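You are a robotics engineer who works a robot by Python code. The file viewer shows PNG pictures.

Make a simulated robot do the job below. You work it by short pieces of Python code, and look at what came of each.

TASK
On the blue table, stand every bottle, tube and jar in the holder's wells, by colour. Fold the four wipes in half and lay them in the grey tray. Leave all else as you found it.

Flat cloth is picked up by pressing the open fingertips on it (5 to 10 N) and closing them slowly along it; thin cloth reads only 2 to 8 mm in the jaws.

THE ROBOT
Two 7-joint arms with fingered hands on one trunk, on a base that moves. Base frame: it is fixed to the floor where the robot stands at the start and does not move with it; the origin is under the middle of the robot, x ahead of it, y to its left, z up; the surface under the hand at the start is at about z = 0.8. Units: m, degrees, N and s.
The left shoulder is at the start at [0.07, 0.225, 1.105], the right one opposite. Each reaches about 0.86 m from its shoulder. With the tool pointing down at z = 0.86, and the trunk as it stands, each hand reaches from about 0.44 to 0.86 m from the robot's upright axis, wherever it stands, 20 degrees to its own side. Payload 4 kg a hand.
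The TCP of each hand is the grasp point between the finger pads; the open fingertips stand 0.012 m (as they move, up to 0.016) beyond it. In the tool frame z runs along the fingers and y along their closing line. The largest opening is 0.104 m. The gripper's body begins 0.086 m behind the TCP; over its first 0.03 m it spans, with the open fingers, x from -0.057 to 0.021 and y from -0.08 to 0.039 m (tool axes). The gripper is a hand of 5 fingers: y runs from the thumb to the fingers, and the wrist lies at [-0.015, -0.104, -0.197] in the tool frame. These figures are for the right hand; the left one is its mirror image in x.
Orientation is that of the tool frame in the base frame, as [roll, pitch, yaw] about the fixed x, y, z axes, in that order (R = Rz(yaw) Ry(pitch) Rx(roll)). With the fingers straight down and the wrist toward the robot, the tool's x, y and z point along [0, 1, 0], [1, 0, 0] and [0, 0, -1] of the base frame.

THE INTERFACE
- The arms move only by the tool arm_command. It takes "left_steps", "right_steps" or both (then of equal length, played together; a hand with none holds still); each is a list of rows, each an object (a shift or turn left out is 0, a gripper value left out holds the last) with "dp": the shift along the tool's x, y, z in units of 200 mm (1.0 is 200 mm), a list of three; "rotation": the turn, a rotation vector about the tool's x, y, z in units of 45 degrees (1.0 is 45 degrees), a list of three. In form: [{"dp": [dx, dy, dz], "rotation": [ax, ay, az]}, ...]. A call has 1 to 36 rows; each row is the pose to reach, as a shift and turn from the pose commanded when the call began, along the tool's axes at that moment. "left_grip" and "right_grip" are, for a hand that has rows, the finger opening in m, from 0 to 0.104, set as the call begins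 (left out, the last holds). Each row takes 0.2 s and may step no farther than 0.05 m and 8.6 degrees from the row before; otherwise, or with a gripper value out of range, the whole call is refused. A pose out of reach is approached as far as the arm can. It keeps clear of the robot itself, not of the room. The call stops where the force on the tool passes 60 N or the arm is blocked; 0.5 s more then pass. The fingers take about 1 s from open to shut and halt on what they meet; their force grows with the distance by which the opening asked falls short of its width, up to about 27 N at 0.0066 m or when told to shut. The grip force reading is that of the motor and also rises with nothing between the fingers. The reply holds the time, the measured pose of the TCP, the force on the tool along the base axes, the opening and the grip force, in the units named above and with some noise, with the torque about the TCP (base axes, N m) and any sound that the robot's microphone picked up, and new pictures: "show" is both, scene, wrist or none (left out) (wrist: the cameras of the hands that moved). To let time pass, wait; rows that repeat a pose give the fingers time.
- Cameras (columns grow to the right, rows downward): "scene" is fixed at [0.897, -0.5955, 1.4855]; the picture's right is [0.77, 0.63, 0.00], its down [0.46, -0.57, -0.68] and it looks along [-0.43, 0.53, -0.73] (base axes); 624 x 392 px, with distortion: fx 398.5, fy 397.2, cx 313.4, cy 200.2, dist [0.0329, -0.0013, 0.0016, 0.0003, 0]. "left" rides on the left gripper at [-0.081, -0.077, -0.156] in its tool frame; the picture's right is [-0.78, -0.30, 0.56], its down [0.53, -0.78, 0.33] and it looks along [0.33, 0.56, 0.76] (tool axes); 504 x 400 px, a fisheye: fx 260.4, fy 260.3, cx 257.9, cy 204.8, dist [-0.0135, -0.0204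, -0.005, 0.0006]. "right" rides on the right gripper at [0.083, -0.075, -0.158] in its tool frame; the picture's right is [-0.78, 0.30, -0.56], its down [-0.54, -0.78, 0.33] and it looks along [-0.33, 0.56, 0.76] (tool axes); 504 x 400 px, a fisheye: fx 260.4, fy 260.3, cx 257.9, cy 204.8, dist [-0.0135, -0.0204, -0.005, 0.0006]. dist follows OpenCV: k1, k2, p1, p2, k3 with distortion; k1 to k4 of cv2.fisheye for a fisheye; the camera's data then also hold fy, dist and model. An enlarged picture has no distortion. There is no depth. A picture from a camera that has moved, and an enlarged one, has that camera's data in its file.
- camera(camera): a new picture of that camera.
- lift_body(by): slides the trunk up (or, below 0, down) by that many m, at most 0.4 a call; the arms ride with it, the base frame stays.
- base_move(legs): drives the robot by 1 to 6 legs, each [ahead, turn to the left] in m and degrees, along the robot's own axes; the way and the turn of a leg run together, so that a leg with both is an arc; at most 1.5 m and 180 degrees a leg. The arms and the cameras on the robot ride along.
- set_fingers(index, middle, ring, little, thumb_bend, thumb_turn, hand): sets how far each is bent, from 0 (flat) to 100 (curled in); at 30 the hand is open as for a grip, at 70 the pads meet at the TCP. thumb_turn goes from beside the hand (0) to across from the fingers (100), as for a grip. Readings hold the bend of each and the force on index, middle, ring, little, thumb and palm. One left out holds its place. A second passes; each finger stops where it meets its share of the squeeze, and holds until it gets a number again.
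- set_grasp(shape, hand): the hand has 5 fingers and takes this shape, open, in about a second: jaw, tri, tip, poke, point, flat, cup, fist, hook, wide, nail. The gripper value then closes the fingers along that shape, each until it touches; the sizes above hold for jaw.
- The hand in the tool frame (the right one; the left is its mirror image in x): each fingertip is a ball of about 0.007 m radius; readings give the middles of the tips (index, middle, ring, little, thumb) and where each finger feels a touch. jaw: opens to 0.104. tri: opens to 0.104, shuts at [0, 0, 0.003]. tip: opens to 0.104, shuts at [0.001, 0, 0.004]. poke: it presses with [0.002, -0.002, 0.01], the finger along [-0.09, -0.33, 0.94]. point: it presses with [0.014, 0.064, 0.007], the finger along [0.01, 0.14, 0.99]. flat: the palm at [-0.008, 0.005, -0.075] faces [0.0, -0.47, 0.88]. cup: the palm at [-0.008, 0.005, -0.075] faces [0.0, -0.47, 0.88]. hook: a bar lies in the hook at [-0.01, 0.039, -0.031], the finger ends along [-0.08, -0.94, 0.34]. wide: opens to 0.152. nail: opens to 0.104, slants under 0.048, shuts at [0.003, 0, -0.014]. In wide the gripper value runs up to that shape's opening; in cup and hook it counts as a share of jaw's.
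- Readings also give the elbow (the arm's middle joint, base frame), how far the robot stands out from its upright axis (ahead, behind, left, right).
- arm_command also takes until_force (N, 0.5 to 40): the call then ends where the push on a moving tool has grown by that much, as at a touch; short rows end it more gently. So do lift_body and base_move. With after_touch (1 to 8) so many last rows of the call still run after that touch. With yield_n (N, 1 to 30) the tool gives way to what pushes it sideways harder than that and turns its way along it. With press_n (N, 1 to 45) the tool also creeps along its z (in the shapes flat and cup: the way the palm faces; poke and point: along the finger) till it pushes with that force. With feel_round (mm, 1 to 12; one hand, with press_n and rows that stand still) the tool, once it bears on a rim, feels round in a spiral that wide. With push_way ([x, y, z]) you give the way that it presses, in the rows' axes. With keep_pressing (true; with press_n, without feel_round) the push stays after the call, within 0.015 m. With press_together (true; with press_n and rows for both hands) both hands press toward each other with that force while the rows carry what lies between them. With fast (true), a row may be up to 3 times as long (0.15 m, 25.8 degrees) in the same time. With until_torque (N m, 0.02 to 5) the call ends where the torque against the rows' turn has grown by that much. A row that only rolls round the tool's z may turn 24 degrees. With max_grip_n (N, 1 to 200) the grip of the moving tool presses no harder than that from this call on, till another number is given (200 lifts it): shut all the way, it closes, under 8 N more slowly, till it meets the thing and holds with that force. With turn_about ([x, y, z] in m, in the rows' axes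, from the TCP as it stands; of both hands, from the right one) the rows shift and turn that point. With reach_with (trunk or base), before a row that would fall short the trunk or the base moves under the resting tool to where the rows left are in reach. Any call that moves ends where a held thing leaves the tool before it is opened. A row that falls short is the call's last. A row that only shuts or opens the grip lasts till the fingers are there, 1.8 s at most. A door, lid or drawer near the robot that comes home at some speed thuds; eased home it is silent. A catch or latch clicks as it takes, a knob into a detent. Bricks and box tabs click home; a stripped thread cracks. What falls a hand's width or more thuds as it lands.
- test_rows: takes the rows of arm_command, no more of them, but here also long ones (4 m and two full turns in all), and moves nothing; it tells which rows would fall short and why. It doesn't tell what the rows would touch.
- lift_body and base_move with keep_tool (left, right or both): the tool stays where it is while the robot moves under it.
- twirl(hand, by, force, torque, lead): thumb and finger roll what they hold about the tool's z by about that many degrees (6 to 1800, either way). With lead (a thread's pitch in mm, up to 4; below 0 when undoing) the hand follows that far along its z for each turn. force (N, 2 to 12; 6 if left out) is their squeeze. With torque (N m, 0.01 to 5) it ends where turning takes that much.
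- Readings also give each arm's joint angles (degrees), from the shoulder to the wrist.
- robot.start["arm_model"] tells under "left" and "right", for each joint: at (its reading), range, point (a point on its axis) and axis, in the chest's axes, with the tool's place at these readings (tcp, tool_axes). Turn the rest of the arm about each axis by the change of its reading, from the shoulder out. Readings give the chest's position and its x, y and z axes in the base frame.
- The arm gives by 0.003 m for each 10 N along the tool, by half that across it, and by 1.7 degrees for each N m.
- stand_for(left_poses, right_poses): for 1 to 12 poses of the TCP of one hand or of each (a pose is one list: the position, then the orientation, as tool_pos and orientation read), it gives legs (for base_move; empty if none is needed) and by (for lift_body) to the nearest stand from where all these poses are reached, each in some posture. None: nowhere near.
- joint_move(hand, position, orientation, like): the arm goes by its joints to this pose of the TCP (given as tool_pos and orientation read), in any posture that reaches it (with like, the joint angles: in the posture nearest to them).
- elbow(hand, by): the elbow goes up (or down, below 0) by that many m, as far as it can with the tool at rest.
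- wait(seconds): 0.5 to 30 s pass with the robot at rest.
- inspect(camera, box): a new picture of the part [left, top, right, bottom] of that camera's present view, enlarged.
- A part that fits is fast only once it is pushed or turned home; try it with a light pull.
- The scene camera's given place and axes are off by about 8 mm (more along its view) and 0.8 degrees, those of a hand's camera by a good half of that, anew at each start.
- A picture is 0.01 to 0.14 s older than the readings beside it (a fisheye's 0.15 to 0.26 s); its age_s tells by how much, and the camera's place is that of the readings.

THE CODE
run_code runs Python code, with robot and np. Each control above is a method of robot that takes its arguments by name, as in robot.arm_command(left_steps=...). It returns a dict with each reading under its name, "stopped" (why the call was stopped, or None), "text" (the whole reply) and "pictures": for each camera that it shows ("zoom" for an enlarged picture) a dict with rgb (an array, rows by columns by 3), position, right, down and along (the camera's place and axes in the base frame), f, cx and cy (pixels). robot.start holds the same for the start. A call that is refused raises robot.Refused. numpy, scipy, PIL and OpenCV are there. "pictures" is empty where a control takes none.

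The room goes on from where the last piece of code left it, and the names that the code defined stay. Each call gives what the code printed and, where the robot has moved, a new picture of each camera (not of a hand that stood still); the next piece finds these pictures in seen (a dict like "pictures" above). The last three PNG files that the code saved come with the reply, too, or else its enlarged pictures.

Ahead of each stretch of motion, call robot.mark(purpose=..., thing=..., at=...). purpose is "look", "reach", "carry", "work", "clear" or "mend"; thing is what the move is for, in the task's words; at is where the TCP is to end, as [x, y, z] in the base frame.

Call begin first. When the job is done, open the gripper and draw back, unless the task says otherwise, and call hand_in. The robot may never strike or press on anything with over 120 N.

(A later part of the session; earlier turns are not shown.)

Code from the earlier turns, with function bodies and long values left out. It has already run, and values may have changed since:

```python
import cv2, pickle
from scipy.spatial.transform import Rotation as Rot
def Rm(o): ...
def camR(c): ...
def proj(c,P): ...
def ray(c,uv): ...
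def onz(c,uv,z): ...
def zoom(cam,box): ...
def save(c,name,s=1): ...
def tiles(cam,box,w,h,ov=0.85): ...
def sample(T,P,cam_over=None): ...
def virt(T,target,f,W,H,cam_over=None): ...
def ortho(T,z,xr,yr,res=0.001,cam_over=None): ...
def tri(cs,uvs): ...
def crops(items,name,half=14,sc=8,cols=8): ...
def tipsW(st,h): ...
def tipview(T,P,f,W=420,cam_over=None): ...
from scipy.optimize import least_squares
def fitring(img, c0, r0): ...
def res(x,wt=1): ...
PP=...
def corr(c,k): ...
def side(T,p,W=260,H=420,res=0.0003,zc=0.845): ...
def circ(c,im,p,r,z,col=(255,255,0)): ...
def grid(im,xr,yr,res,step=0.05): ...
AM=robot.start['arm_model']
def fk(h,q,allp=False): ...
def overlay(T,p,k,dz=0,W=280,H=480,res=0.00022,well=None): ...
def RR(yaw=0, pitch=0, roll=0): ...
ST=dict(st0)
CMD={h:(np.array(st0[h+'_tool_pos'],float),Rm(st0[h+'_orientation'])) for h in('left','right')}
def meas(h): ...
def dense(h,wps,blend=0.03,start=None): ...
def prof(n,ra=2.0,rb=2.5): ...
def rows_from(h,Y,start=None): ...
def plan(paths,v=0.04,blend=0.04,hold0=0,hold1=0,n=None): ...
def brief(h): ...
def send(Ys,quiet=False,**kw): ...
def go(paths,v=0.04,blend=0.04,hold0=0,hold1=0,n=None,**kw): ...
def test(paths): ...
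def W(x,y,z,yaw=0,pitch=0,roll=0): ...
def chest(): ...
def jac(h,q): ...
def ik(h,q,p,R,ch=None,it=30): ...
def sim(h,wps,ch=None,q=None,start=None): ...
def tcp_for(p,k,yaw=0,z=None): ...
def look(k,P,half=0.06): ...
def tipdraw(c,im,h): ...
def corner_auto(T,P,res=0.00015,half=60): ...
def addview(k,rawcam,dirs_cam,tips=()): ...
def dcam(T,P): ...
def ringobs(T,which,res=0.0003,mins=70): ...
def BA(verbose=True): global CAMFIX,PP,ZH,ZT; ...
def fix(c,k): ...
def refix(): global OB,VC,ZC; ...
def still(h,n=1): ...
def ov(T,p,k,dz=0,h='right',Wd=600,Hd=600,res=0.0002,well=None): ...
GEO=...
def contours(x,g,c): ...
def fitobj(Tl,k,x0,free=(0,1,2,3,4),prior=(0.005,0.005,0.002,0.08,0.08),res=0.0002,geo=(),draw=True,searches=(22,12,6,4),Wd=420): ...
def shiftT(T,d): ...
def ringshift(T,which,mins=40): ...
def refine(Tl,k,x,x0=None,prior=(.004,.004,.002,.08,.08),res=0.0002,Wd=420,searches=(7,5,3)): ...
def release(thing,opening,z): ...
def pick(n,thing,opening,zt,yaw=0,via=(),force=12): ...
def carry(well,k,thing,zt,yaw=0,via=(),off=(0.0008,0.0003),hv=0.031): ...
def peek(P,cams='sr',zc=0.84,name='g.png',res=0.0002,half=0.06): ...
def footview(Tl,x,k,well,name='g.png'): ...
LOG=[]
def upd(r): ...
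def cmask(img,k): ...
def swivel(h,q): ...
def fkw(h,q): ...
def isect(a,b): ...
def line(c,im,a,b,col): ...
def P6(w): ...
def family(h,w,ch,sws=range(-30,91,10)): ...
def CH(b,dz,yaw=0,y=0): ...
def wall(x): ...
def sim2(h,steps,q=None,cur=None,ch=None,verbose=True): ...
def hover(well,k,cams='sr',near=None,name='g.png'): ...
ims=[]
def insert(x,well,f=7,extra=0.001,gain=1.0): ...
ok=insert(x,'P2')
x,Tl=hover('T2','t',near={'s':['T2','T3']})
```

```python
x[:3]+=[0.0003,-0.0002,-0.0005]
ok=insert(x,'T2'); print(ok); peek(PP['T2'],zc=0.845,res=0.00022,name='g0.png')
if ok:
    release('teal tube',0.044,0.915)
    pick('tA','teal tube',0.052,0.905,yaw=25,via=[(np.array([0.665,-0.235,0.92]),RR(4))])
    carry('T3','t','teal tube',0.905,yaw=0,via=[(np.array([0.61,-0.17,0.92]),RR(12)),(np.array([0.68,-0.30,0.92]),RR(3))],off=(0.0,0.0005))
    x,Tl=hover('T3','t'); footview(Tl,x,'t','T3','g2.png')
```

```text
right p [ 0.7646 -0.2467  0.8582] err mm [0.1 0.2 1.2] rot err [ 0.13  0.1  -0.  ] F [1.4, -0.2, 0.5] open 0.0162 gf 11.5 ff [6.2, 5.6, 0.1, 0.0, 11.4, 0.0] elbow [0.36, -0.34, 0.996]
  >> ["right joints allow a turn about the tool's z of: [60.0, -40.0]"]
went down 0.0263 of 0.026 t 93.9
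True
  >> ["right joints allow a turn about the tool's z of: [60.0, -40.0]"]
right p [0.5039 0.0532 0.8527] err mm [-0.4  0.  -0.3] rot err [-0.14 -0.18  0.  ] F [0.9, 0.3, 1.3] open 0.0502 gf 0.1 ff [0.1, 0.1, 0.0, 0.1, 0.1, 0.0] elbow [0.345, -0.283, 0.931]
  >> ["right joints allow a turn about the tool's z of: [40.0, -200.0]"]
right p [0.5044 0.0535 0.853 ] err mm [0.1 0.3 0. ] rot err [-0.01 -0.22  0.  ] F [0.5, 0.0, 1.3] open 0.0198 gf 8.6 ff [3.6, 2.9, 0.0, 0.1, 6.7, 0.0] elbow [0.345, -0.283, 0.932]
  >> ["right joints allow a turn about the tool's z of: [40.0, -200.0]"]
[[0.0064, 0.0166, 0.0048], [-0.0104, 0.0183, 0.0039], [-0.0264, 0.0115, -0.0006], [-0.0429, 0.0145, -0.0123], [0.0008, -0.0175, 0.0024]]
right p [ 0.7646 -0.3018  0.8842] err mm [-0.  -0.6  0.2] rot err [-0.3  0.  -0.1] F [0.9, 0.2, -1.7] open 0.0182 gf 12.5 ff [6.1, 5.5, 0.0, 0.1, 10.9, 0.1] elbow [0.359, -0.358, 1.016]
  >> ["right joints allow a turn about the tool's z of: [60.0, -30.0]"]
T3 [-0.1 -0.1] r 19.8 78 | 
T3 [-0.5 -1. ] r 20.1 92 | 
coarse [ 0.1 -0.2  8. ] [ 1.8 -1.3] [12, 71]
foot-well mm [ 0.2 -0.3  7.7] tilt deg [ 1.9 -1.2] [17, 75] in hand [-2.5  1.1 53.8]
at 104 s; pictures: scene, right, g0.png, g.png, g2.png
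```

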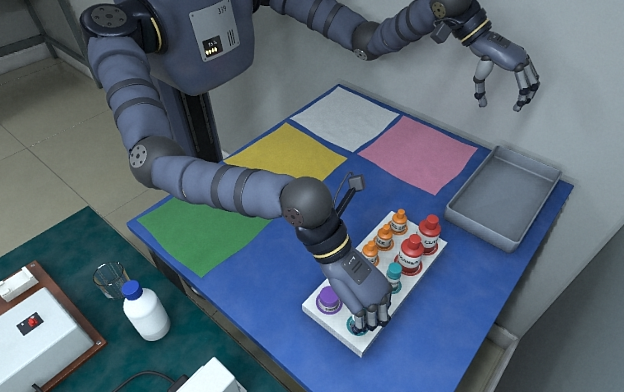

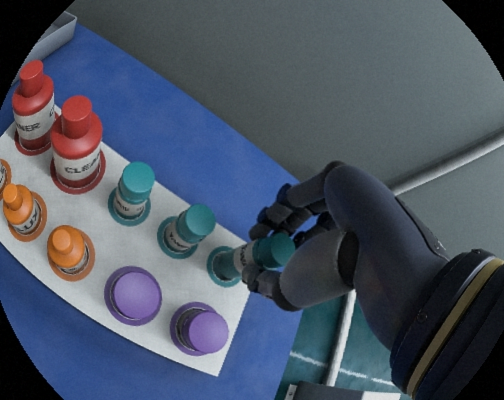

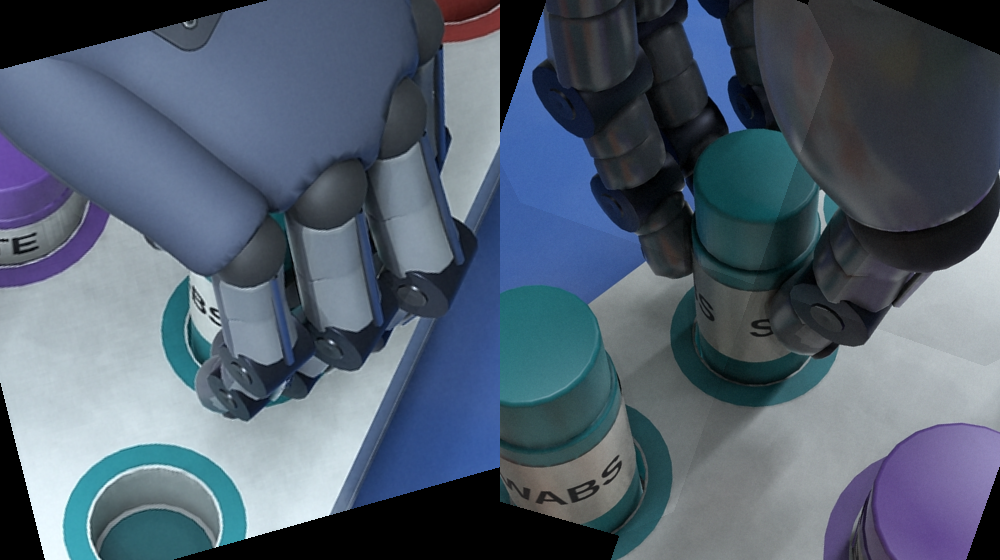

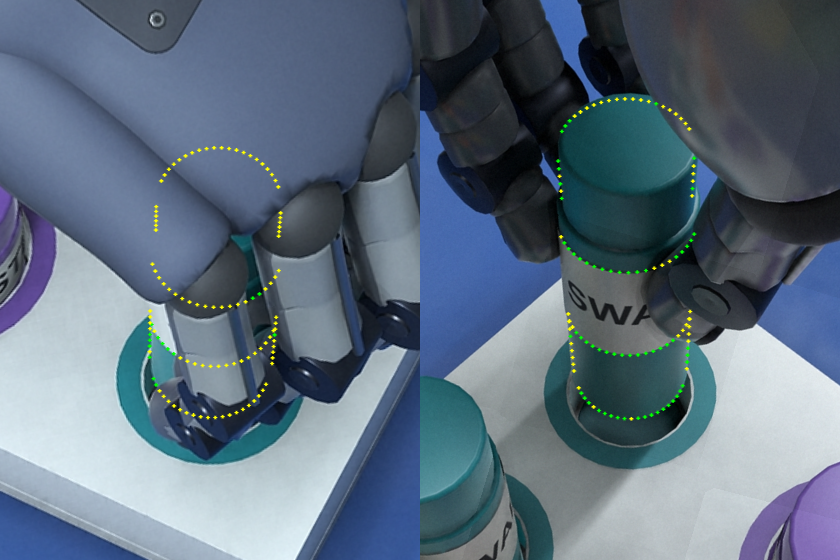

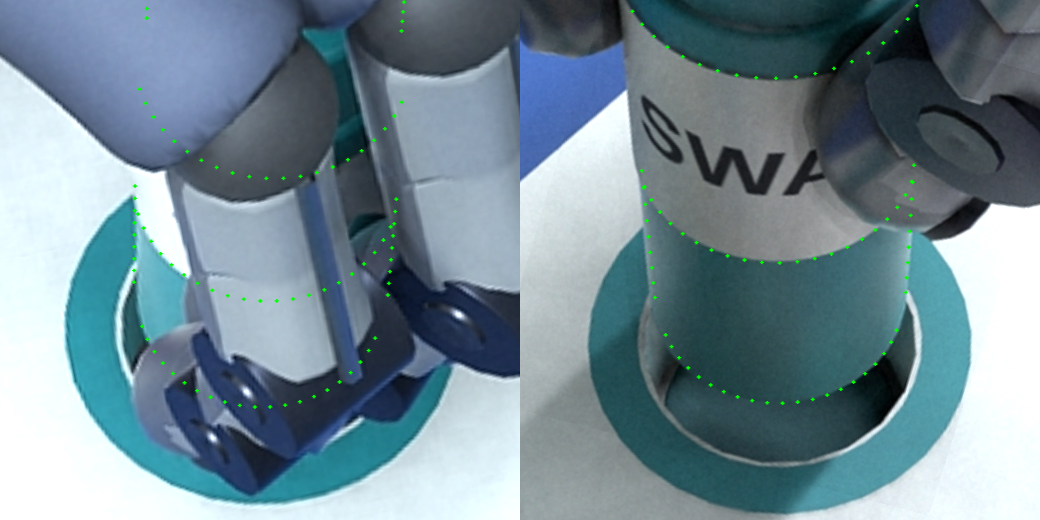

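```python
x[:3]+=[0.0002,0.0,0]
ok=insert(x,'T3'); print(ok); peek(PP['T3'],zc=0.845,res=0.00022)
Tsc=[fix(t,'s') for t in tiles('scene',[115,75,590,392],104,65)]
xr,yr=(0.2,0.98),(-0.45,0.38)
save(grid(ortho(Tsc,0.801,xr,yr,0.0007),xr,yr,0.0007),'top.png')
Tlf=[fix(t,'l') for t in tiles('left',[230,150,504,400],84,84)]
xr,yr=(0.72,0.96),(0.0,0.35)
save(np.vstack([grid(ortho(T,0.84,xr,yr,0.0004),xr,yr,0.0004) for T in(Tsc,Tlf)]),'tray.png')
```

```text
right p [ 0.7625 -0.299   0.8587] err mm [0.  0.8 1.9] rot err [ 0.05 -0.29 -0.07] F [0.9, -0.6, 1.2] open 0.0178 gf 12.5 ff [5.9, 5.4, 0.0, 0.0, 10.3, 0.1] elbow [0.35, -0.366, 1.0]
  >> ["right joints allow a turn about the tool's z of: [70.0, -40.0]"]
went down 0.0255 of 0.026 t 105.9
True
at 106 s; pictures: scene, right, g.png, top.png, tray.png
```

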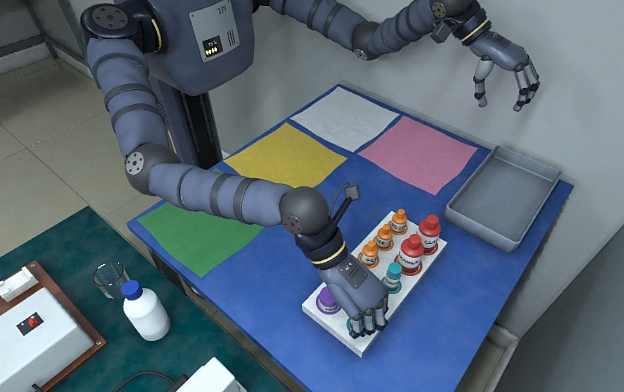

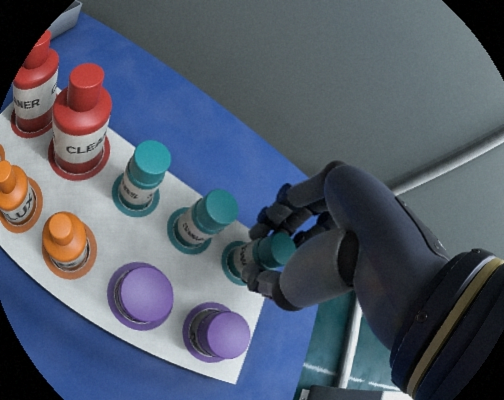

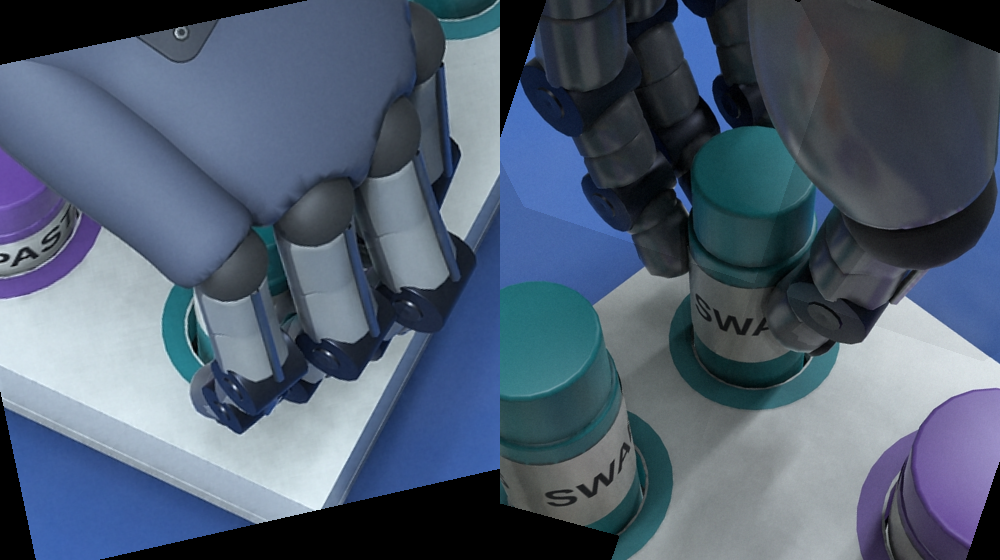

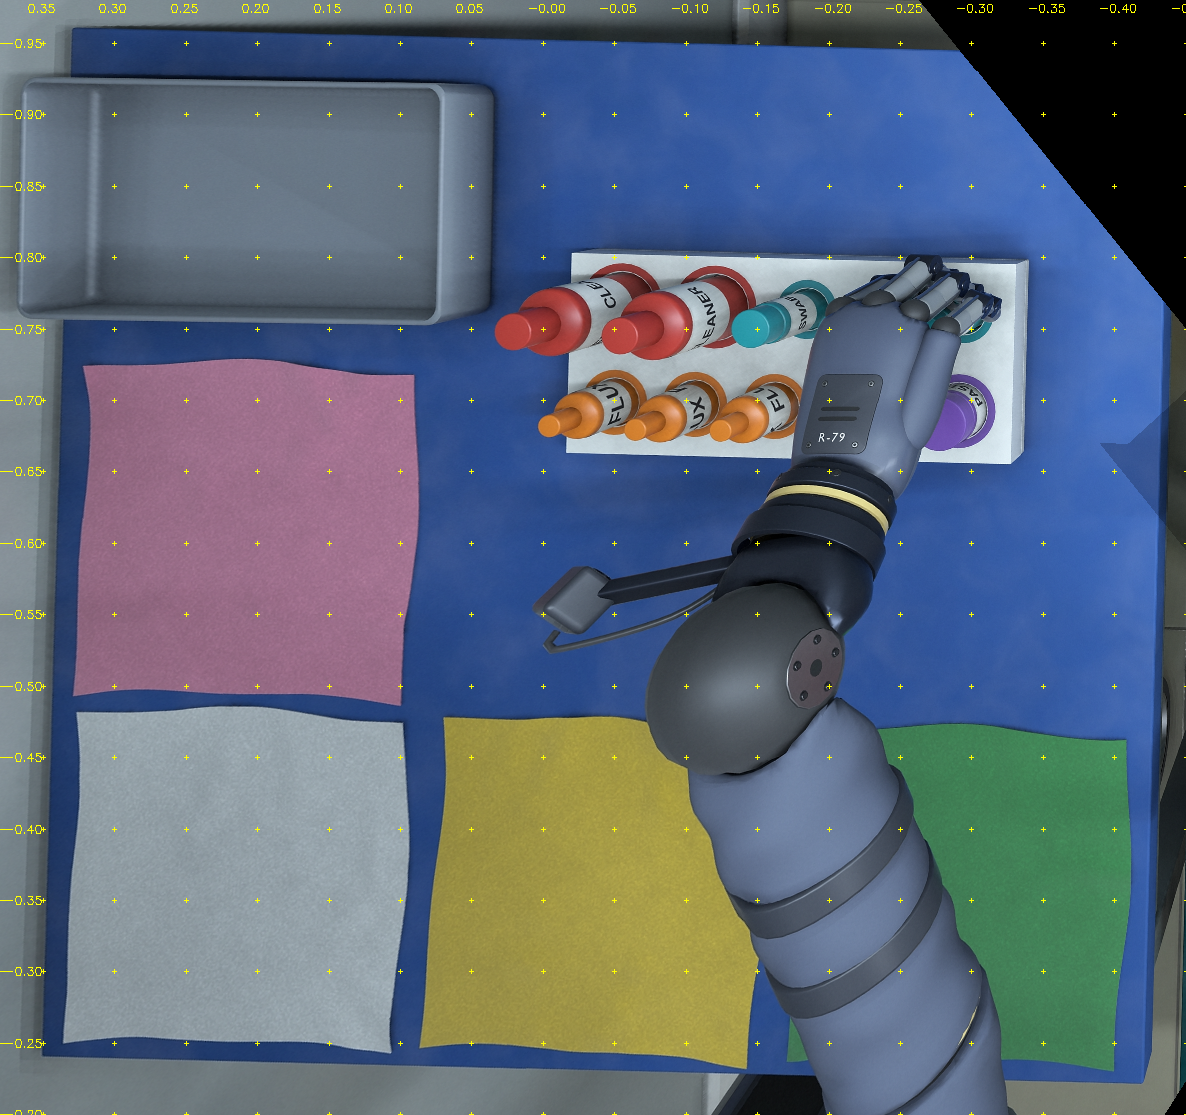

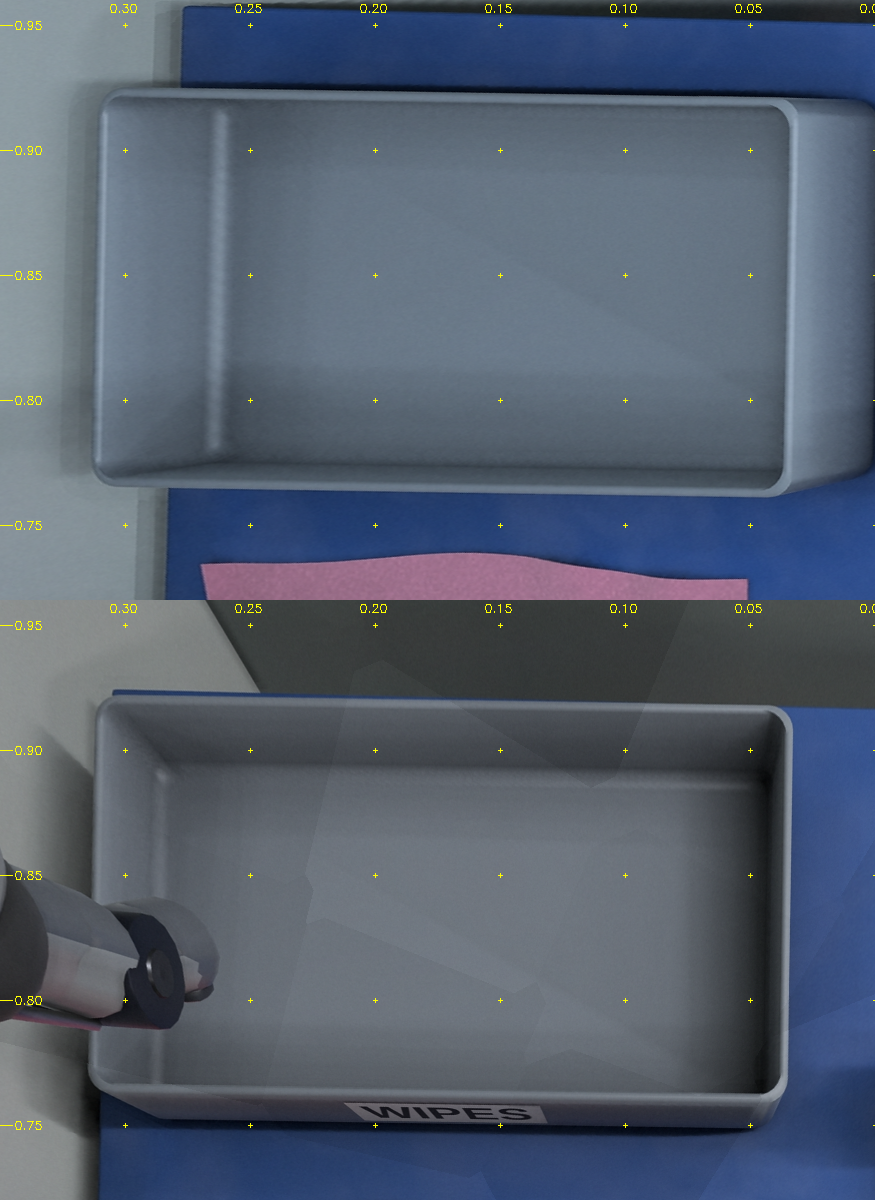

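```python
WP={'pink':dict(L=(.6105,.284),R=(.604,.114),yl=6,yr=25),'white':dict(L=(.3665,.291),R=(.360,.121),yl=6,yr=25),
    'yellow':dict(L=(.362,.045),R=(.351,-.124),yl=-8,yr=12),'green':dict(L=(.354,-.203),R=(.349,-.373),yl=-22,yr=-2)}
b=.11; lo,hi=.10,.32
def trayseq(h,up=0):
    y,yw=(.254,4) if h=='left' else (.085,24)
    return [W(.89,y,.97+up,yw,32)]+([(None,(0,0,-up))] if up else [])+[W(.89,y,.915,yw,28),W(.805,y,.822,yw,4),W(.80,y,.90,yw,8)]
for h,key,yk in(('left','L','yl'),('right','R','yr')):
    print(h); S=[] if h=='left' else [W(.7625,-.299,.92)]
    S+=[(None,(b,0,lo))]+([('sw',0)] if h=='left' else [])
    w=WP['pink']; S+=[W(*w[key],.9,w[yk]),W(*w[key],.812,w[yk]),W(w[key][0]+.02,w[key][1],.95,w[yk],8)]+trayseq(h)
    for n in('white','yellow','green'):
        w=WP[n]; S+=[(None,(0,0,hi-lo)),W(w[key][0]+.03,w[key][1],.9,w[yk],3),W(*w[key],.812,w[yk]),W(w[key][0]+.02,w[key][1],.93,w[yk],5)]+trayseq(h,hi-lo)
    sim2(h,S)
```

```text
left
[0.61  0.284 0.9  ] q [ 14   3  10 121   3 -99  -3] sw 0 e 0.000 elb [0.28 0.25 0.89] wall 0.030 tab 0.042 chest 0.054 lim 15
[0.61  0.284 0.812] q [  5   1  11 113   3 -82  -4] sw 0 e 0.000 elb [0.23 0.24 0.88] wall 0.030 tab 0.030 chest 0.054 lim 21
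[0.631 0.284 0.95 ] q [ 18   3  10 125   3 -98  -3] sw -0 e 0.000 elb [0.3  0.25 0.9 ] wall 0.031 tab 0.032 chest 0.055 lim 17
[0.89  0.254 0.97 ] q [ 40   1   4  75  -1 -46  -1] sw -2 e 0.000 elb [0.41 0.23 0.97] wall 0.036 tab 0.053 chest 0.055 lim 22
[0.89  0.254 0.915] q [ 39   1   5  69  -1 -43  -1] sw -2 e 0.000 elb [0.4  0.23 0.96] wall 0.058 tab 0.115 chest 0.057 lim 24
[0.805 0.254 0.822] q [ 35   1   5  71  -1 -65  -1] sw -2 e 0.000 elb [0.38 0.23 0.95] wall 0.053 tab 0.097 chest 0.056 lim 24
[0.8   0.254 0.9  ] q [ 36   1   5  83  -1 -74  -2] sw -2 e 0.000 elb [0.39 0.23 0.95] wall 0.054 tab 0.097 chest 0.056 lim 24
[0.396 0.291 0.9  ] q [-39  -1  14 120  14 -42  -9] sw 25 e 0.000 elb [-0.02  0.23  1.16] wall 0.029 tab 0.247 chest 0.050 lim 22
[0.366 0.291 0.812] q [-38   1  12 103  16 -30 -12] sw 33 e 0.000 elb [-0.01  0.23  1.15] wall 0.029 tab 0.305 chest 0.051 lim 23
[0.386 0.291 0.93 ] q [-44  -1  14 126  16 -42  -9] sw 29 e 0.000 elb [-0.03  0.23  1.17] wall 0.029 tab 0.310 chest 0.050 lim 18
[0.89  0.254 1.19 ] q [ 40   0   6  75  -2 -46  -3] sw -4 e 0.000 elb [0.41 0.23 1.19] wall 0.032 tab 0.247 chest 0.049 lim 17
[0.89  0.254 0.915] q [ 40   0   6  69  -2 -43  -3] sw -4 e 0.000 elb [0.4  0.23 0.96] wall 0.058 tab 0.115 chest 0.056 lim 23
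[0.805 0.254 0.822] q [ 35   0   7  71  -2 -65  -3] sw -4 e 0.000 elb [0.38 0.23 0.95] wall 0.053 tab 0.098 chest 0.054 lim 23
[0.8   0.254 0.9  ] q [ 36   0   6  83  -2 -74  -3] sw -4 e 0.000 elb [0.39 0.23 0.95] wall 0.054 tab 0.098 chest 0.054 lim 23
[0.392 0.045 0.9  ] q [-40 -13 -19 115 -26 -39   5] sw -53 e 0.000 elb [-0.01  0.14  1.17] wall 0.064 tab 0.251 chest -0.010 lim 10
[0.362 0.045 0.812] q [-38 -14 -14  98 -28 -27  10] sw -61 e 0.000 elb [-0.    0.14  1.16] wall 0.176 tab 0.313 chest -0.009 lim 9
[0.382 0.045 0.93 ] q [-45 -13 -21 121 -28 -39   5] sw -57 e 0.000 elb [-0.03  0.14  1.18] wall 0.176 tab 0.319 chest -0.015 lim 10
[0.89  0.254 1.19 ] q [ 40   1   5  75  -1 -46  -1] sw -2 e 0.000 elb [0.41 0.23 1.19] wall 0.058 tab 0.250 chest -0.008 lim 10
[0.89  0.254 0.915] q [ 39   1   5  69  -1 -43  -1] sw -2 e 0.000 elb [0.4  0.23 0.96] wall 0.058 tab 0.115 chest 0.057 lim 24
[0.805 0.254 0.822] q [ 35   1   5  71  -1 -65  -2] sw -2 e 0.000 elb [0.38 0.23 0.95] wall 0.053 tab 0.097 chest 0.056 lim 24
[0.8   0.254 0.9  ] q [ 36   1   5  83  -1 -74  -2] sw -2 e 0.000 elb [0.39 0.23 0.95] wall 0.054 tab 0.097 chest 0.056 lim 24
[ 0.384 -0.203  0.9  ] q [-22 -23 -47  82 -53 -48  34] sw -44 e 0.000 elb [0.08 0.08 1.14] wall 0.070 tab 0.258 chest -0.040 lim 0
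[ 0.354 -0.203  0.812] q [-18 -23 -44  63 -60 -40  49] sw -45 e 0.000 elb [0.1  0.08 1.14] wall 0.234 tab 0.289 chest -0.040 lim 0
[ 0.374 -0.203  0.93 ] q [-26 -22 -50  88 -55 -50  32] sw -45 e 0.000 elb [0.06 0.09 1.15] wall 0.231 tab 0.291 chest -0.039 lim 0
[0.89  0.254 1.19 ] q [ 40   5  -1  75   0 -46   5] sw 5 e 0.000 elb [0.41 0.25 1.19] wall 0.057 tab 0.254 chest -0.035 lim 2
[0.89  0.254 0.915] q [ 39   5  -1  69   0 -43   5] sw 5 e 0.000 elb [0.4  0.25 0.96] wall 0.058 tab 0.115 chest 0.064 lim 28
[0.805 0.254 0.822] q [ 35   5  -1  71   3 -65   4] sw 6 e 0.000 elb [0.38 0.26 0.95] wall 0.053 tab 0.098 chest 0.064 lim 28
[0.8   0.254 0.9  ] q [ 36   6  -1  83   3 -74   4] sw 6 e 0.000 elb [0.39 0.26 0.95] wall 0.052 tab 0.098 chest 0.064 lim 29
right
[ 0.762 -0.299  0.92 ] q [ 74  27 -44  51  46 -71  12] sw 50 e 0.000 elb [ 0.36 -0.36  1.03] wall 0.627 tab 0.165 chest 0.110 lim 44
[0.604 0.114 0.9  ] q [ 51   4 -67  98  22 -86  49] sw 49 e 0.000 elb [ 0.44 -0.23  1.  ] wall 0.262 tab 0.156 chest 0.062 lim 27
[0.604 0.114 0.812] q [ 45   5 -72  90  16 -75  50] sw 49 e 0.000 elb [ 0.42 -0.24  0.97] wall 0.262 tab 0.127 chest 0.060 lim 28
[0.624 0.114 0.95 ] q [ 54   5 -66 102  20 -86  50] sw 50 e 0.000 elb [ 0.45 -0.24  1.02] wall 0.264 tab 0.133 chest 0.062 lim 28
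[0.89  0.085 0.97 ] q [ 64   0 -60  51  16 -31  38] sw 53 e 0.000 elb [ 0.48 -0.21  1.07] wall 0.278 tab 0.173 chest 0.061 lim 23
[0.89  0.085 0.915] q [ 63  -4 -62  41  20 -27  35] sw 54 e 0.000 elb [ 0.48 -0.19  1.07] wall 0.317 tab 0.218 chest 0.055 lim 19
[0.805 0.085 0.822] q [ 61  -5 -66  43  34 -47  27] sw 55 e 0.000 elb [ 0.47 -0.18  1.05] wall 0.290 tab 0.204 chest 0.050 lim 18
[0.8   0.085 0.9  ] q [ 63   1 -65  59  32 -56  33] sw 56 e 0.000 elb [ 0.48 -0.21  1.06] wall 0.292 tab 0.206 chest 0.055 lim 20
[0.39  0.121 0.9  ] q [ 20   8 -92  97 -18 -74  72] sw 30 e 0.000 elb [ 0.29 -0.25  1.12] wall 0.264 tab 0.268 chest 0.059 lim 26
[0.36  0.121 0.812] q [ 16   5 -94  81 -22 -64  79] sw 27 e 0.000 elb [ 0.27 -0.23  1.11] wall 0.260 tab 0.259 chest 0.052 lim 28
[0.38  0.121 0.93 ] q [ 20   9 -92 104 -20 -79  71] sw 28 e 0.000 elb [ 0.29 -0.25  1.12] wall 0.262 tab 0.260 chest 0.055 lim 29
[0.89  0.085 1.19 ] q [ 67   1 -68  51  18 -30  45] sw 62 e 0.000 elb [ 0.49 -0.21  1.31] wall 0.270 tab 0.272 chest 0.062 lim 24
[0.89  0.085 0.915] q [ 66  -2 -70  41  22 -26  42] sw 63 e 0.000 elb [ 0.48 -0.19  1.08] wall 0.317 tab 0.231 chest 0.058 lim 21
[0.805 0.085 0.822] q [ 64  -4 -75  43  40 -45  31] sw 65 e 0.000 elb [ 0.48 -0.18  1.07] wall 0.290 tab 0.218 chest 0.053 lim 19
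[0.8   0.085 0.9  ] q [ 68   3 -74  59  37 -53  38] sw 66 e 0.000 elb [ 0.49 -0.22  1.08] wall 0.292 tab 0.223 chest 0.058 lim 22
[ 0.381 -0.124  0.9  ] q [ 17  47 -92 121 -26 -68  89] sw 58 e 0.000 elb [ 0.25 -0.45  1.2 ] wall 0.305 tab 0.347 chest 0.072 lim 23
[ 0.351 -0.124  0.812] q [ 12  41 -93 104 -31 -60  96] sw 52 e 0.000 elb [ 0.24 -0.43  1.17] wall 0.484 tab 0.321 chest 0.123 lim 28
[ 0.371 -0.124  0.93 ] q [ 16  49 -92 127 -29 -72  88] sw 54 e 0.000 elb [ 0.24 -0.46  1.2 ] wall 0.485 tab 0.329 chest 0.085 lim 17
[0.89  0.085 1.19 ] q [ 71   2 -76  51  19 -29  52] sw 70 e 0.000 elb [ 0.49 -0.22  1.32] wall 0.321 tab 0.353 chest 0.068 lim 17
[0.89  0.085 0.915] q [ 69  -2 -78  41  23 -24  49] sw 71 e 0.000 elb [ 0.49 -0.2   1.09] wall 0.317 tab 0.243 chest 0.060 lim 21
[0.805 0.085 0.822] q [ 67  -4 -83  43  46 -42  35] sw 74 e 0.000 elb [ 0.48 -0.18  1.08] wall 0.290 tab 0.232 chest 0.055 lim 19
[0.8   0.085 0.9  ] q [ 72   4 -82  59  42 -50  43] sw 75 e 0.000 elb [ 0.5  -0.23  1.11] wall 0.292 tab 0.240 chest 0.061 lim 22
[ 0.379 -0.373  0.9  ] q [ 16  80 -93 115 -39 -44 123] sw 149 e 0.000 elb [ 0.2  -0.55  1.35] wall 0.312 tab 0.426 chest 0.077 lim 21
[ 0.349 -0.373  0.812] q [ 12  68 -94  98 -46 -42 131] sw 158 e 0.000 elb [ 0.21 -0.52  1.29] wall 0.708 tab 0.437 chest 0.158 lim 34
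[ 0.369 -0.373  0.93 ] q [ 15  84 -93 120 -43 -47 125] sw 154 e 0.000 elb [ 0.19 -0.55  1.37] wall 0.708 tab 0.455 chest 0.161 lim 24
[0.89  0.085 1.19 ] q [ 73   3 -82  51  20 -28  58] sw 76 e 0.000 elb [ 0.5  -0.22  1.33] wall 0.321 tab 0.424 chest 0.069 lim 17
[0.89  0.085 0.915] q [ 71  -1 -85  41  25 -23  54] sw 78 e 0.000 elb [ 0.49 -0.2   1.1 ] wall 0.317 tab 0.253 chest 0.061 lim 22
[0.805 0.085 0.822] q [ 70  -3 -90  43  51 -40  37] sw 82 e 0.000 elb [ 0.49 -0.19  1.09] wall 0.290 tab 0.244 chest 0.057 lim 20
[0.8   0.085 0.9  ] q [ 76   4 -89  59  47 -47  47] sw 83 e 0.000 elb [ 0.5  -0.23  1.12] wall 0.292 tab 0.254 chest 0.062 lim 22
at 106 s; pictures: none, as the robot has not moved
```

```python
release('teal tube',0.046,0.915)
robot.mark(purpose='reach',thing='pink wipe',at=[0.6105,0.284,0.812])
r=upd(robot.elbow(hand='left',by=-0.04)); brief('left'); print(r['stopped'],ST['left_joint angles'],swivel('left',ST['left_joint angles']),ST['stands out'])
def ride(fn,**kw):
    c0,R0_=chest(); r=upd(fn(**kw)); c1,R1_=chest()
    for h in CMD: CMD[h]=(c1+R1_@R0_.T@(CMD[h][0]-c0),Rot.from_matrix(R1_@R0_.T@CMD[h][1]).as_matrix()); brief(h)
    print('stopped',r['stopped'],'chest',c1,ST['robot x, y, heading'],ST['stands out'],ST['time'])
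    ex=[l for l in r['text'].split('\n') if not l.startswith(('left','right','time','trunk','robot x','stands','chest'))]
    if ex: print('  >>',ex)
    return r
r=ride(robot.lift_body,by=0.10)
```

```text
>> ["right joints allow a turn about the tool's z of: [70.0, -40.0]"]
left p [0.76   0.1747 1.0296] err mm [ 0.  -0.3 -0.4] rot err [-0.2  -0.02 -0.1 ] F [0.5, 0.1, -0.3] open 0.0502 gf 0.1 ff [0.1, 0.0, 0.1, 0.1, 0.0, 0.0] elbow [0.38, 0.242, 0.991]
None [66.4, 3.9, -14.9, 70.4, 3.7, -84.4, 16.3] 15.39239255208726 [0.83, 0.27, 0.31, 0.44]
left p [0.7605 0.1748 1.1285] err mm [ 0.  -0.4 -0.7] rot err [-0.08 -0.13  0.  ] F [-0.2, -1.8, -0.2] open 0.0502 gf 0.0 ff [0.1, 0.0, 0.0, 0.0, 0.0, 0.0] elbow [0.38, 0.242, 1.091]
right p [ 0.7631 -0.2999  1.014 ] err mm [ 0.2 -0.3 -0.3] rot err [ 0.06 -0.11 -0.08] F [0.7, 0.7, 0.6] open 0.0449 gf 0.1 ff [0.0, 0.1, 0.1, 0.0, 0.0, 0.1] elbow [0.357, -0.368, 1.126]
stopped None chest [ 0.0007 -0.0002  1.205 ] [-0.0001, 0.0007, -0.2] [0.83, 0.27, 0.31, 0.44] 110.5
at 111 s; pictures: scene, right, left
```

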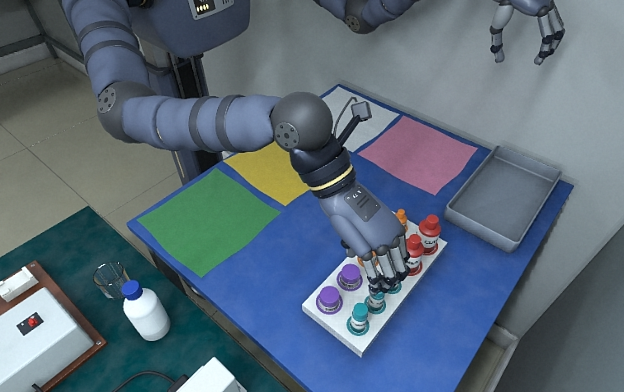

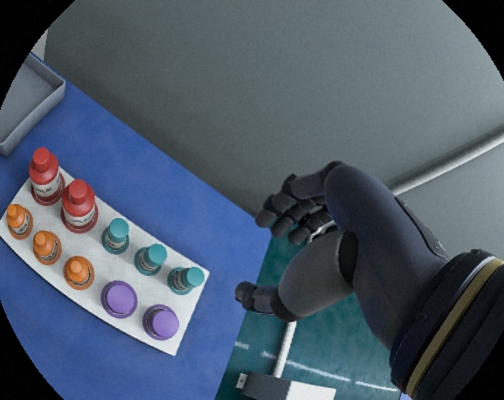

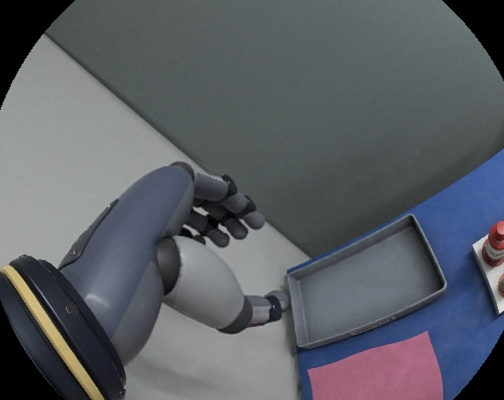

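```python
r=ride(robot.base_move,legs=[[0.11,0.0]])
print(ST['chest axes'])
```

```text
left p [0.8705 0.1748 1.1296] err mm [ 0.4 -0.3 -0.1] rot err [-0.07 -0.09  0.01] F [0.1, -1.2, -0.5] open 0.0502 gf 0.1 ff [0.1, 0.1, 0.0, 0.0, 0.1, 0.1] elbow [0.49, 0.242, 1.091]
right p [ 0.873  -0.3     1.0149] err mm [ 0.4 -0.3  0.1] rot err [ 0.06 -0.07 -0.07] F [-0.2, 0.8, 1.2] open 0.0449 gf 0.2 ff [0.0, 0.1, 0.0, 0.0, 0.1, 0.0] elbow [0.468, -0.368, 1.126]
stopped None chest [ 0.1103 -0.0002  1.205 ] [0.1123, 0.0042, 0.2] [0.83, 0.27, 0.31, 0.44] 112.3
[[1.0, -0.0001, 0.0001], [0.0001, 1.0, 0.0001], [-0.0001, -0.0001, 1.0]]
at 112 s; pictures: scene, right, left
```

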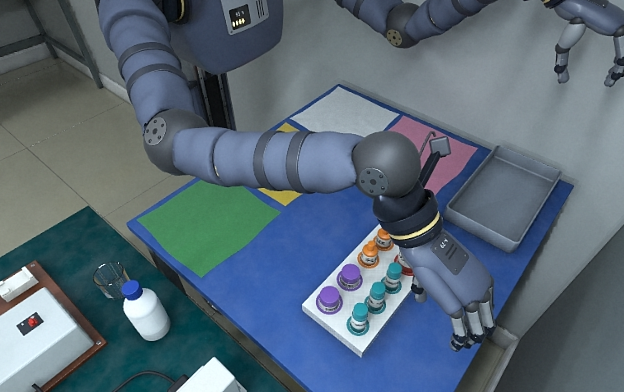

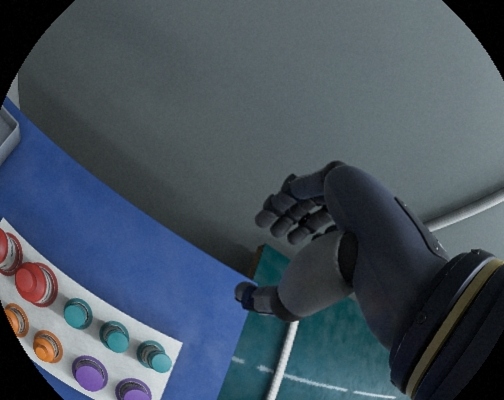

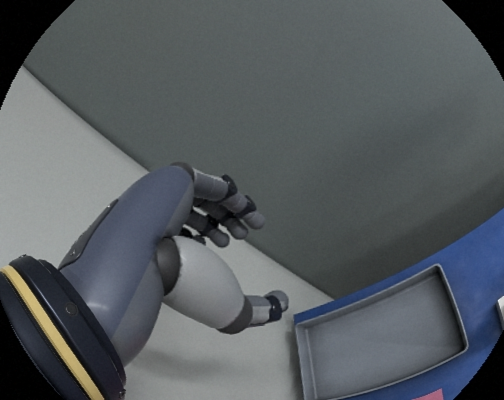

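```python
def posture(h,w,sw,q0=None):
    ch=chest()
    def rs(q):
        P,R=fk(h,q); return np.r_[(ch[0]+ch[1]@P-w[0])*100,Rot.from_matrix(ch[1]@R@w[1].T).as_rotvec()*20,(swivel(h,q)-sw)/10]
    rg=np.array(AM[h]['range']); f=least_squares(rs,np.clip(ST[h+'_joint angles'] if q0 is None else q0,rg[:,0]+.1,rg[:,1]-.1),bounds=(rg[:,0],rg[:,1])); assert f.cost<0.01,f.cost; return f.x
def jpath(h,q1,q0=None):
    q0=np.array(ST[h+'_joint angles'] if q0 is None else q0); ch=chest()
    for s in np.linspace(0,1,7):
        q=q0+(q1-q0)*s; P,R,pts=fk(h,q,True); pl=pts.copy(); pts=pts@ch[1].T+ch[0]
        seg=np.r_[np.linspace(pl[1],pl[3],12)[4:],np.linspace(pl[3],pl[5],12)]
        cc=np.linalg.norm(np.maximum(0,np.maximum(np.array([-0.1,-0.13,-0.185])-seg,seg-np.array([0.12,0.13,0.15]))),axis=1).min()-0.045
        print('%.2f'%s,'tcp',(ch[0]+ch[1]@P).round(3),'elb',pts[3].round(3),'wr',pts[5].round(3),'wall %.3f chest %.3f'%(min(wall(pts[3,0])-pts[3,1]-0.048,wall(pts[5,0])-pts[5,1]-0.038),cc))
w=WP['pink']; pre=W(*w['L'],.85,w['yl']); qL=posture('left',pre,0); print(qL.round(1)); jpath('left',qL)
for yr in (25,20,15,5):
    Ls=[W(*w['L'],.9,6),W(*w['L'],.812,6),W(.63,.284,.95,6,8)]+trayseq('left')
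    Rs=[W(*w['R'],.9,yr),W(*w['R'],.812,yr),W(.625,.114,.95,yr,8),W(.89,.085,.97,yr,32),W(.89,.085,.915,yr,28),W(.805,.085,.822,yr,4),W(.8,.085,.9,yr,8)]
    print(yr,test({'left':Ls,'right':Rs})['text'].split('\nleft fingertips')[0])
```

```text
[  8.3   1.6  10.9 117.5   3.  -89.   -4. ]
0.00 tcp [0.87  0.175 1.131] elb [0.49  0.242 1.091] wr [0.717 0.176 1.294] wall 0.067 chest 0.074
0.17 tcp [0.845 0.179 1.071] elb [0.467 0.241 1.041] wr [0.7   0.191 1.24 ] wall 0.068 chest 0.069
0.33 tcp [0.812 0.191 1.015] elb [0.435 0.24  0.995] wr [0.675 0.209 1.19 ] wall 0.070 chest 0.064
0.50 tcp [0.772 0.208 0.964] elb [0.396 0.24  0.955] wr [0.642 0.229 1.145] wall 0.071 chest 0.059
0.67 tcp [0.725 0.231 0.918] elb [0.351 0.239 0.922] wr [0.603 0.25  1.104] wall 0.067 chest 0.056
0.83 tcp [0.671 0.256 0.88 ] elb [0.301 0.239 0.898] wr [0.556 0.27  1.071] wall 0.047 chest 0.055
1.00 tcp [0.61  0.284 0.85 ] elb [0.247 0.238 0.882] wr [0.505 0.288 1.047] wall 0.030 chest 0.055
25 every row is in reach
20 every row is in reach
15 every row is in reach
5 every row is in reach
at 112 s; pictures: scene
```

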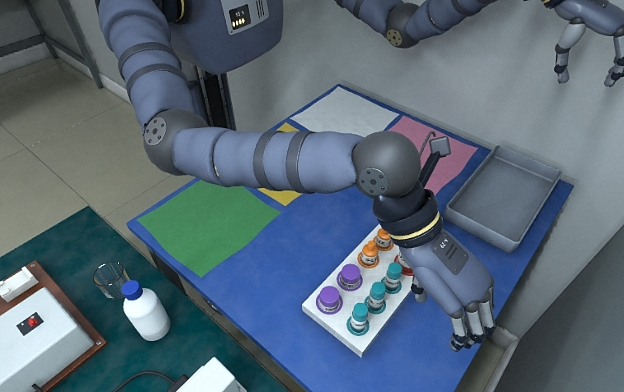

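```python
def jmove(h,w,q):
    r=upd(robot.joint_move(hand=h,position=[float(v) for v in w[0]],orientation=P6(w)[3:],like=[float(v) for v in q])); CMD[h]=(w[0].copy(),w[1].copy()); brief(h)
    print('stopped',r['stopped'],ST[h+'_joint angles'],'sw %.0f'%swivel(h,ST[h+'_joint angles']),ST['stands out'],ST['time']); return r
WP['pink']['yr']=22; w=WP['pink']
robot.mark(purpose='reach',thing='pink wipe',at=[*w['L'],0.812])
r=jmove('left',pre,qL)
if not r['stopped'] and ST['left_elbow'][1]<0.28:
    robot.mark(purpose='reach',thing='pink wipe',at=[*w['R'],0.812])
    r=go({'right':[W(.66,.03,.95,16),W(*w['R'],.87,22),W(*w['R'],.817,22)],'left':[W(*w['L'],.817,6)]},v=0.04,left_grip=0.044,right_grip=0.044)
    print(ST['left_fingertips'],ST['right_fingertips'],ST['stands out'])
```

```text
left p [0.6103 0.2842 0.8495] err mm [-0.2  0.2 -0.5] rot err [ 0.31 -0.07 -0.2 ] F [-0.7, -0.2, -0.5] open 0.0502 gf 0.2 ff [0.0, 0.1, 0.1, 0.0, 0.0, 0.0] elbow [0.245, 0.242, 0.882]
stopped None [7.9, 2.4, 10.3, 117.6, 3.4, -88.7, -3.5] sw 1 [0.83, 0.27, 0.35, 0.44] 114.9
right p [0.6053 0.1145 0.8165] err mm [ 1.3  0.5 -0.5] rot err [ 0.11 -0.28 -0.1 ] F [0.6, -0.9, 0.8] open 0.0439 gf 0.1 ff [0.0, 0.0, 0.0, 0.0, 0.1, 0.1] elbow [0.418, -0.232, 0.975]
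left p [0.6105 0.2841 0.8168] err mm [ 0.   0.1 -0.2] rot err [ 0.31 -0.07 -0.2 ] F [-0.1, 0.4, -0.8] open 0.0439 gf 0.3 ff [0.1, 0.0, 0.1, 0.0, 0.1, 0.0] elbow [0.223, 0.293, 0.884]
  >> ["left joints allow a turn about the tool's z of: [210.0, -60.0]", "right joints allow a turn about the tool's z of: [50.0, -130.0]"]
[[-0.0064, 0.0284, 0.0042], [0.0114, 0.029, 0.0038], [0.0267, 0.0298, 0.0001], [0.0414, 0.0321, -0.013], [-0.0002, -0.0304, 0.0031]] [[0.0059, 0.03, 0.0032], [-0.0108, 0.0296, 0.0038], [-0.0272, 0.0296, 0.0011], [-0.0409, 0.0305, -0.0124], [0.0, -0.0299, 0.0034]] [0.56, 0.27, 0.35, 0.31]
at 119 s; pictures: scene, right, left
```

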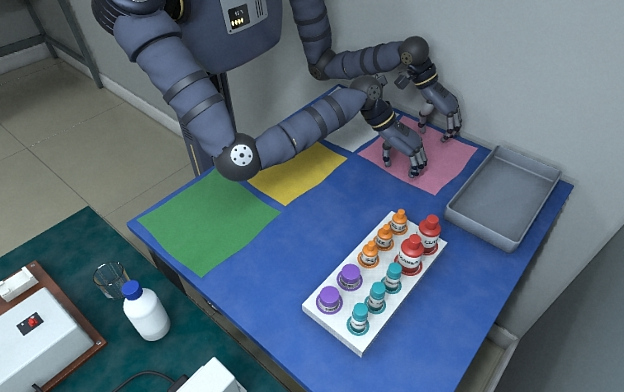

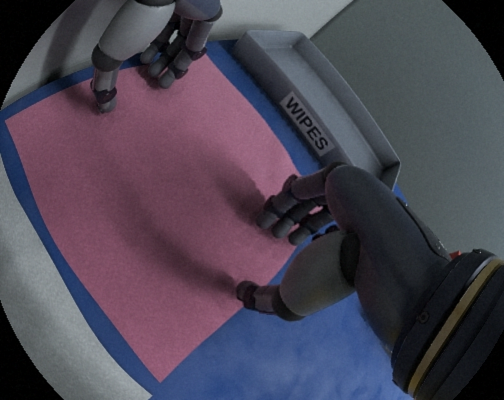

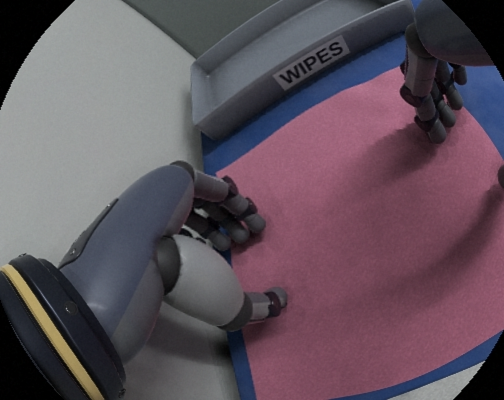

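```python
for l in LOG[-8:]: print(l['time'],l['left_joint angles'],'sw %.1f'%swivel('left',l['left_joint angles']),l['left_elbow'],l['stands out'])
print(ST['right_joint angles'],swivel('right',ST['right_joint angles']))
E=np.array(ST['left_elbow']); T=look('s',E,0.16)[0]; c=virt(T,E,3000,900,900); im=c['rgb'].copy()
u=proj(c,E)[0]
for rr in(0.04,0.05): cv2.circle(im,(int(u[0]),int(u[1])),int(rr*3000/np.linalg.norm(E-c['position'])),(255,255,0),1)
save(im,'e.png')
```

```text
104.3 [69.3, 11.3, -27.2, 70.4, 14.1, -83.1, 24.7] sw 29.7 [0.381, 0.281, 1.007] [0.82, 0.27, 0.35, 0.43]
105.9 [69.4, 11.3, -27.2, 70.4, 14.1, -83.1, 24.7] sw 29.7 [0.381, 0.281, 1.007] [0.82, 0.27, 0.35, 0.44]
108.0 [69.4, 11.3, -27.2, 70.4, 14.1, -83.1, 24.7] sw 29.7 [0.381, 0.281, 1.007] [0.83, 0.27, 0.35, 0.44]
108.8 [66.4, 3.9, -14.9, 70.4, 3.7, -84.4, 16.3] sw 15.4 [0.38, 0.242, 0.991] [0.83, 0.27, 0.31, 0.44]
110.5 [66.4, 3.8, -14.9, 70.4, 3.5, -84.4, 16.3] sw 15.4 [0.38, 0.242, 1.091] [0.83, 0.27, 0.31, 0.44]
112.3 [66.5, 3.8, -14.9, 70.4, 3.5, -84.4, 16.3] sw 15.4 [0.49, 0.242, 1.091] [0.83, 0.27, 0.31, 0.44]
114.9 [7.9, 2.4, 10.3, 117.6, 3.4, -88.7, -3.5] sw 1.0 [0.245, 0.242, 0.882] [0.83, 0.27, 0.35, 0.44]
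118.8 [4.0, 11.7, 3.3, 114.2, 8.0, -81.6, 6.8] sw 13.2 [0.223, 0.293, 0.884] [0.56, 0.27, 0.35, 0.31]
[44.9, 4.5, -72.2, 90.6, 14.7, -76.9, 53.7] 48.73032665810271
at 119 s; pictures: e.png
```

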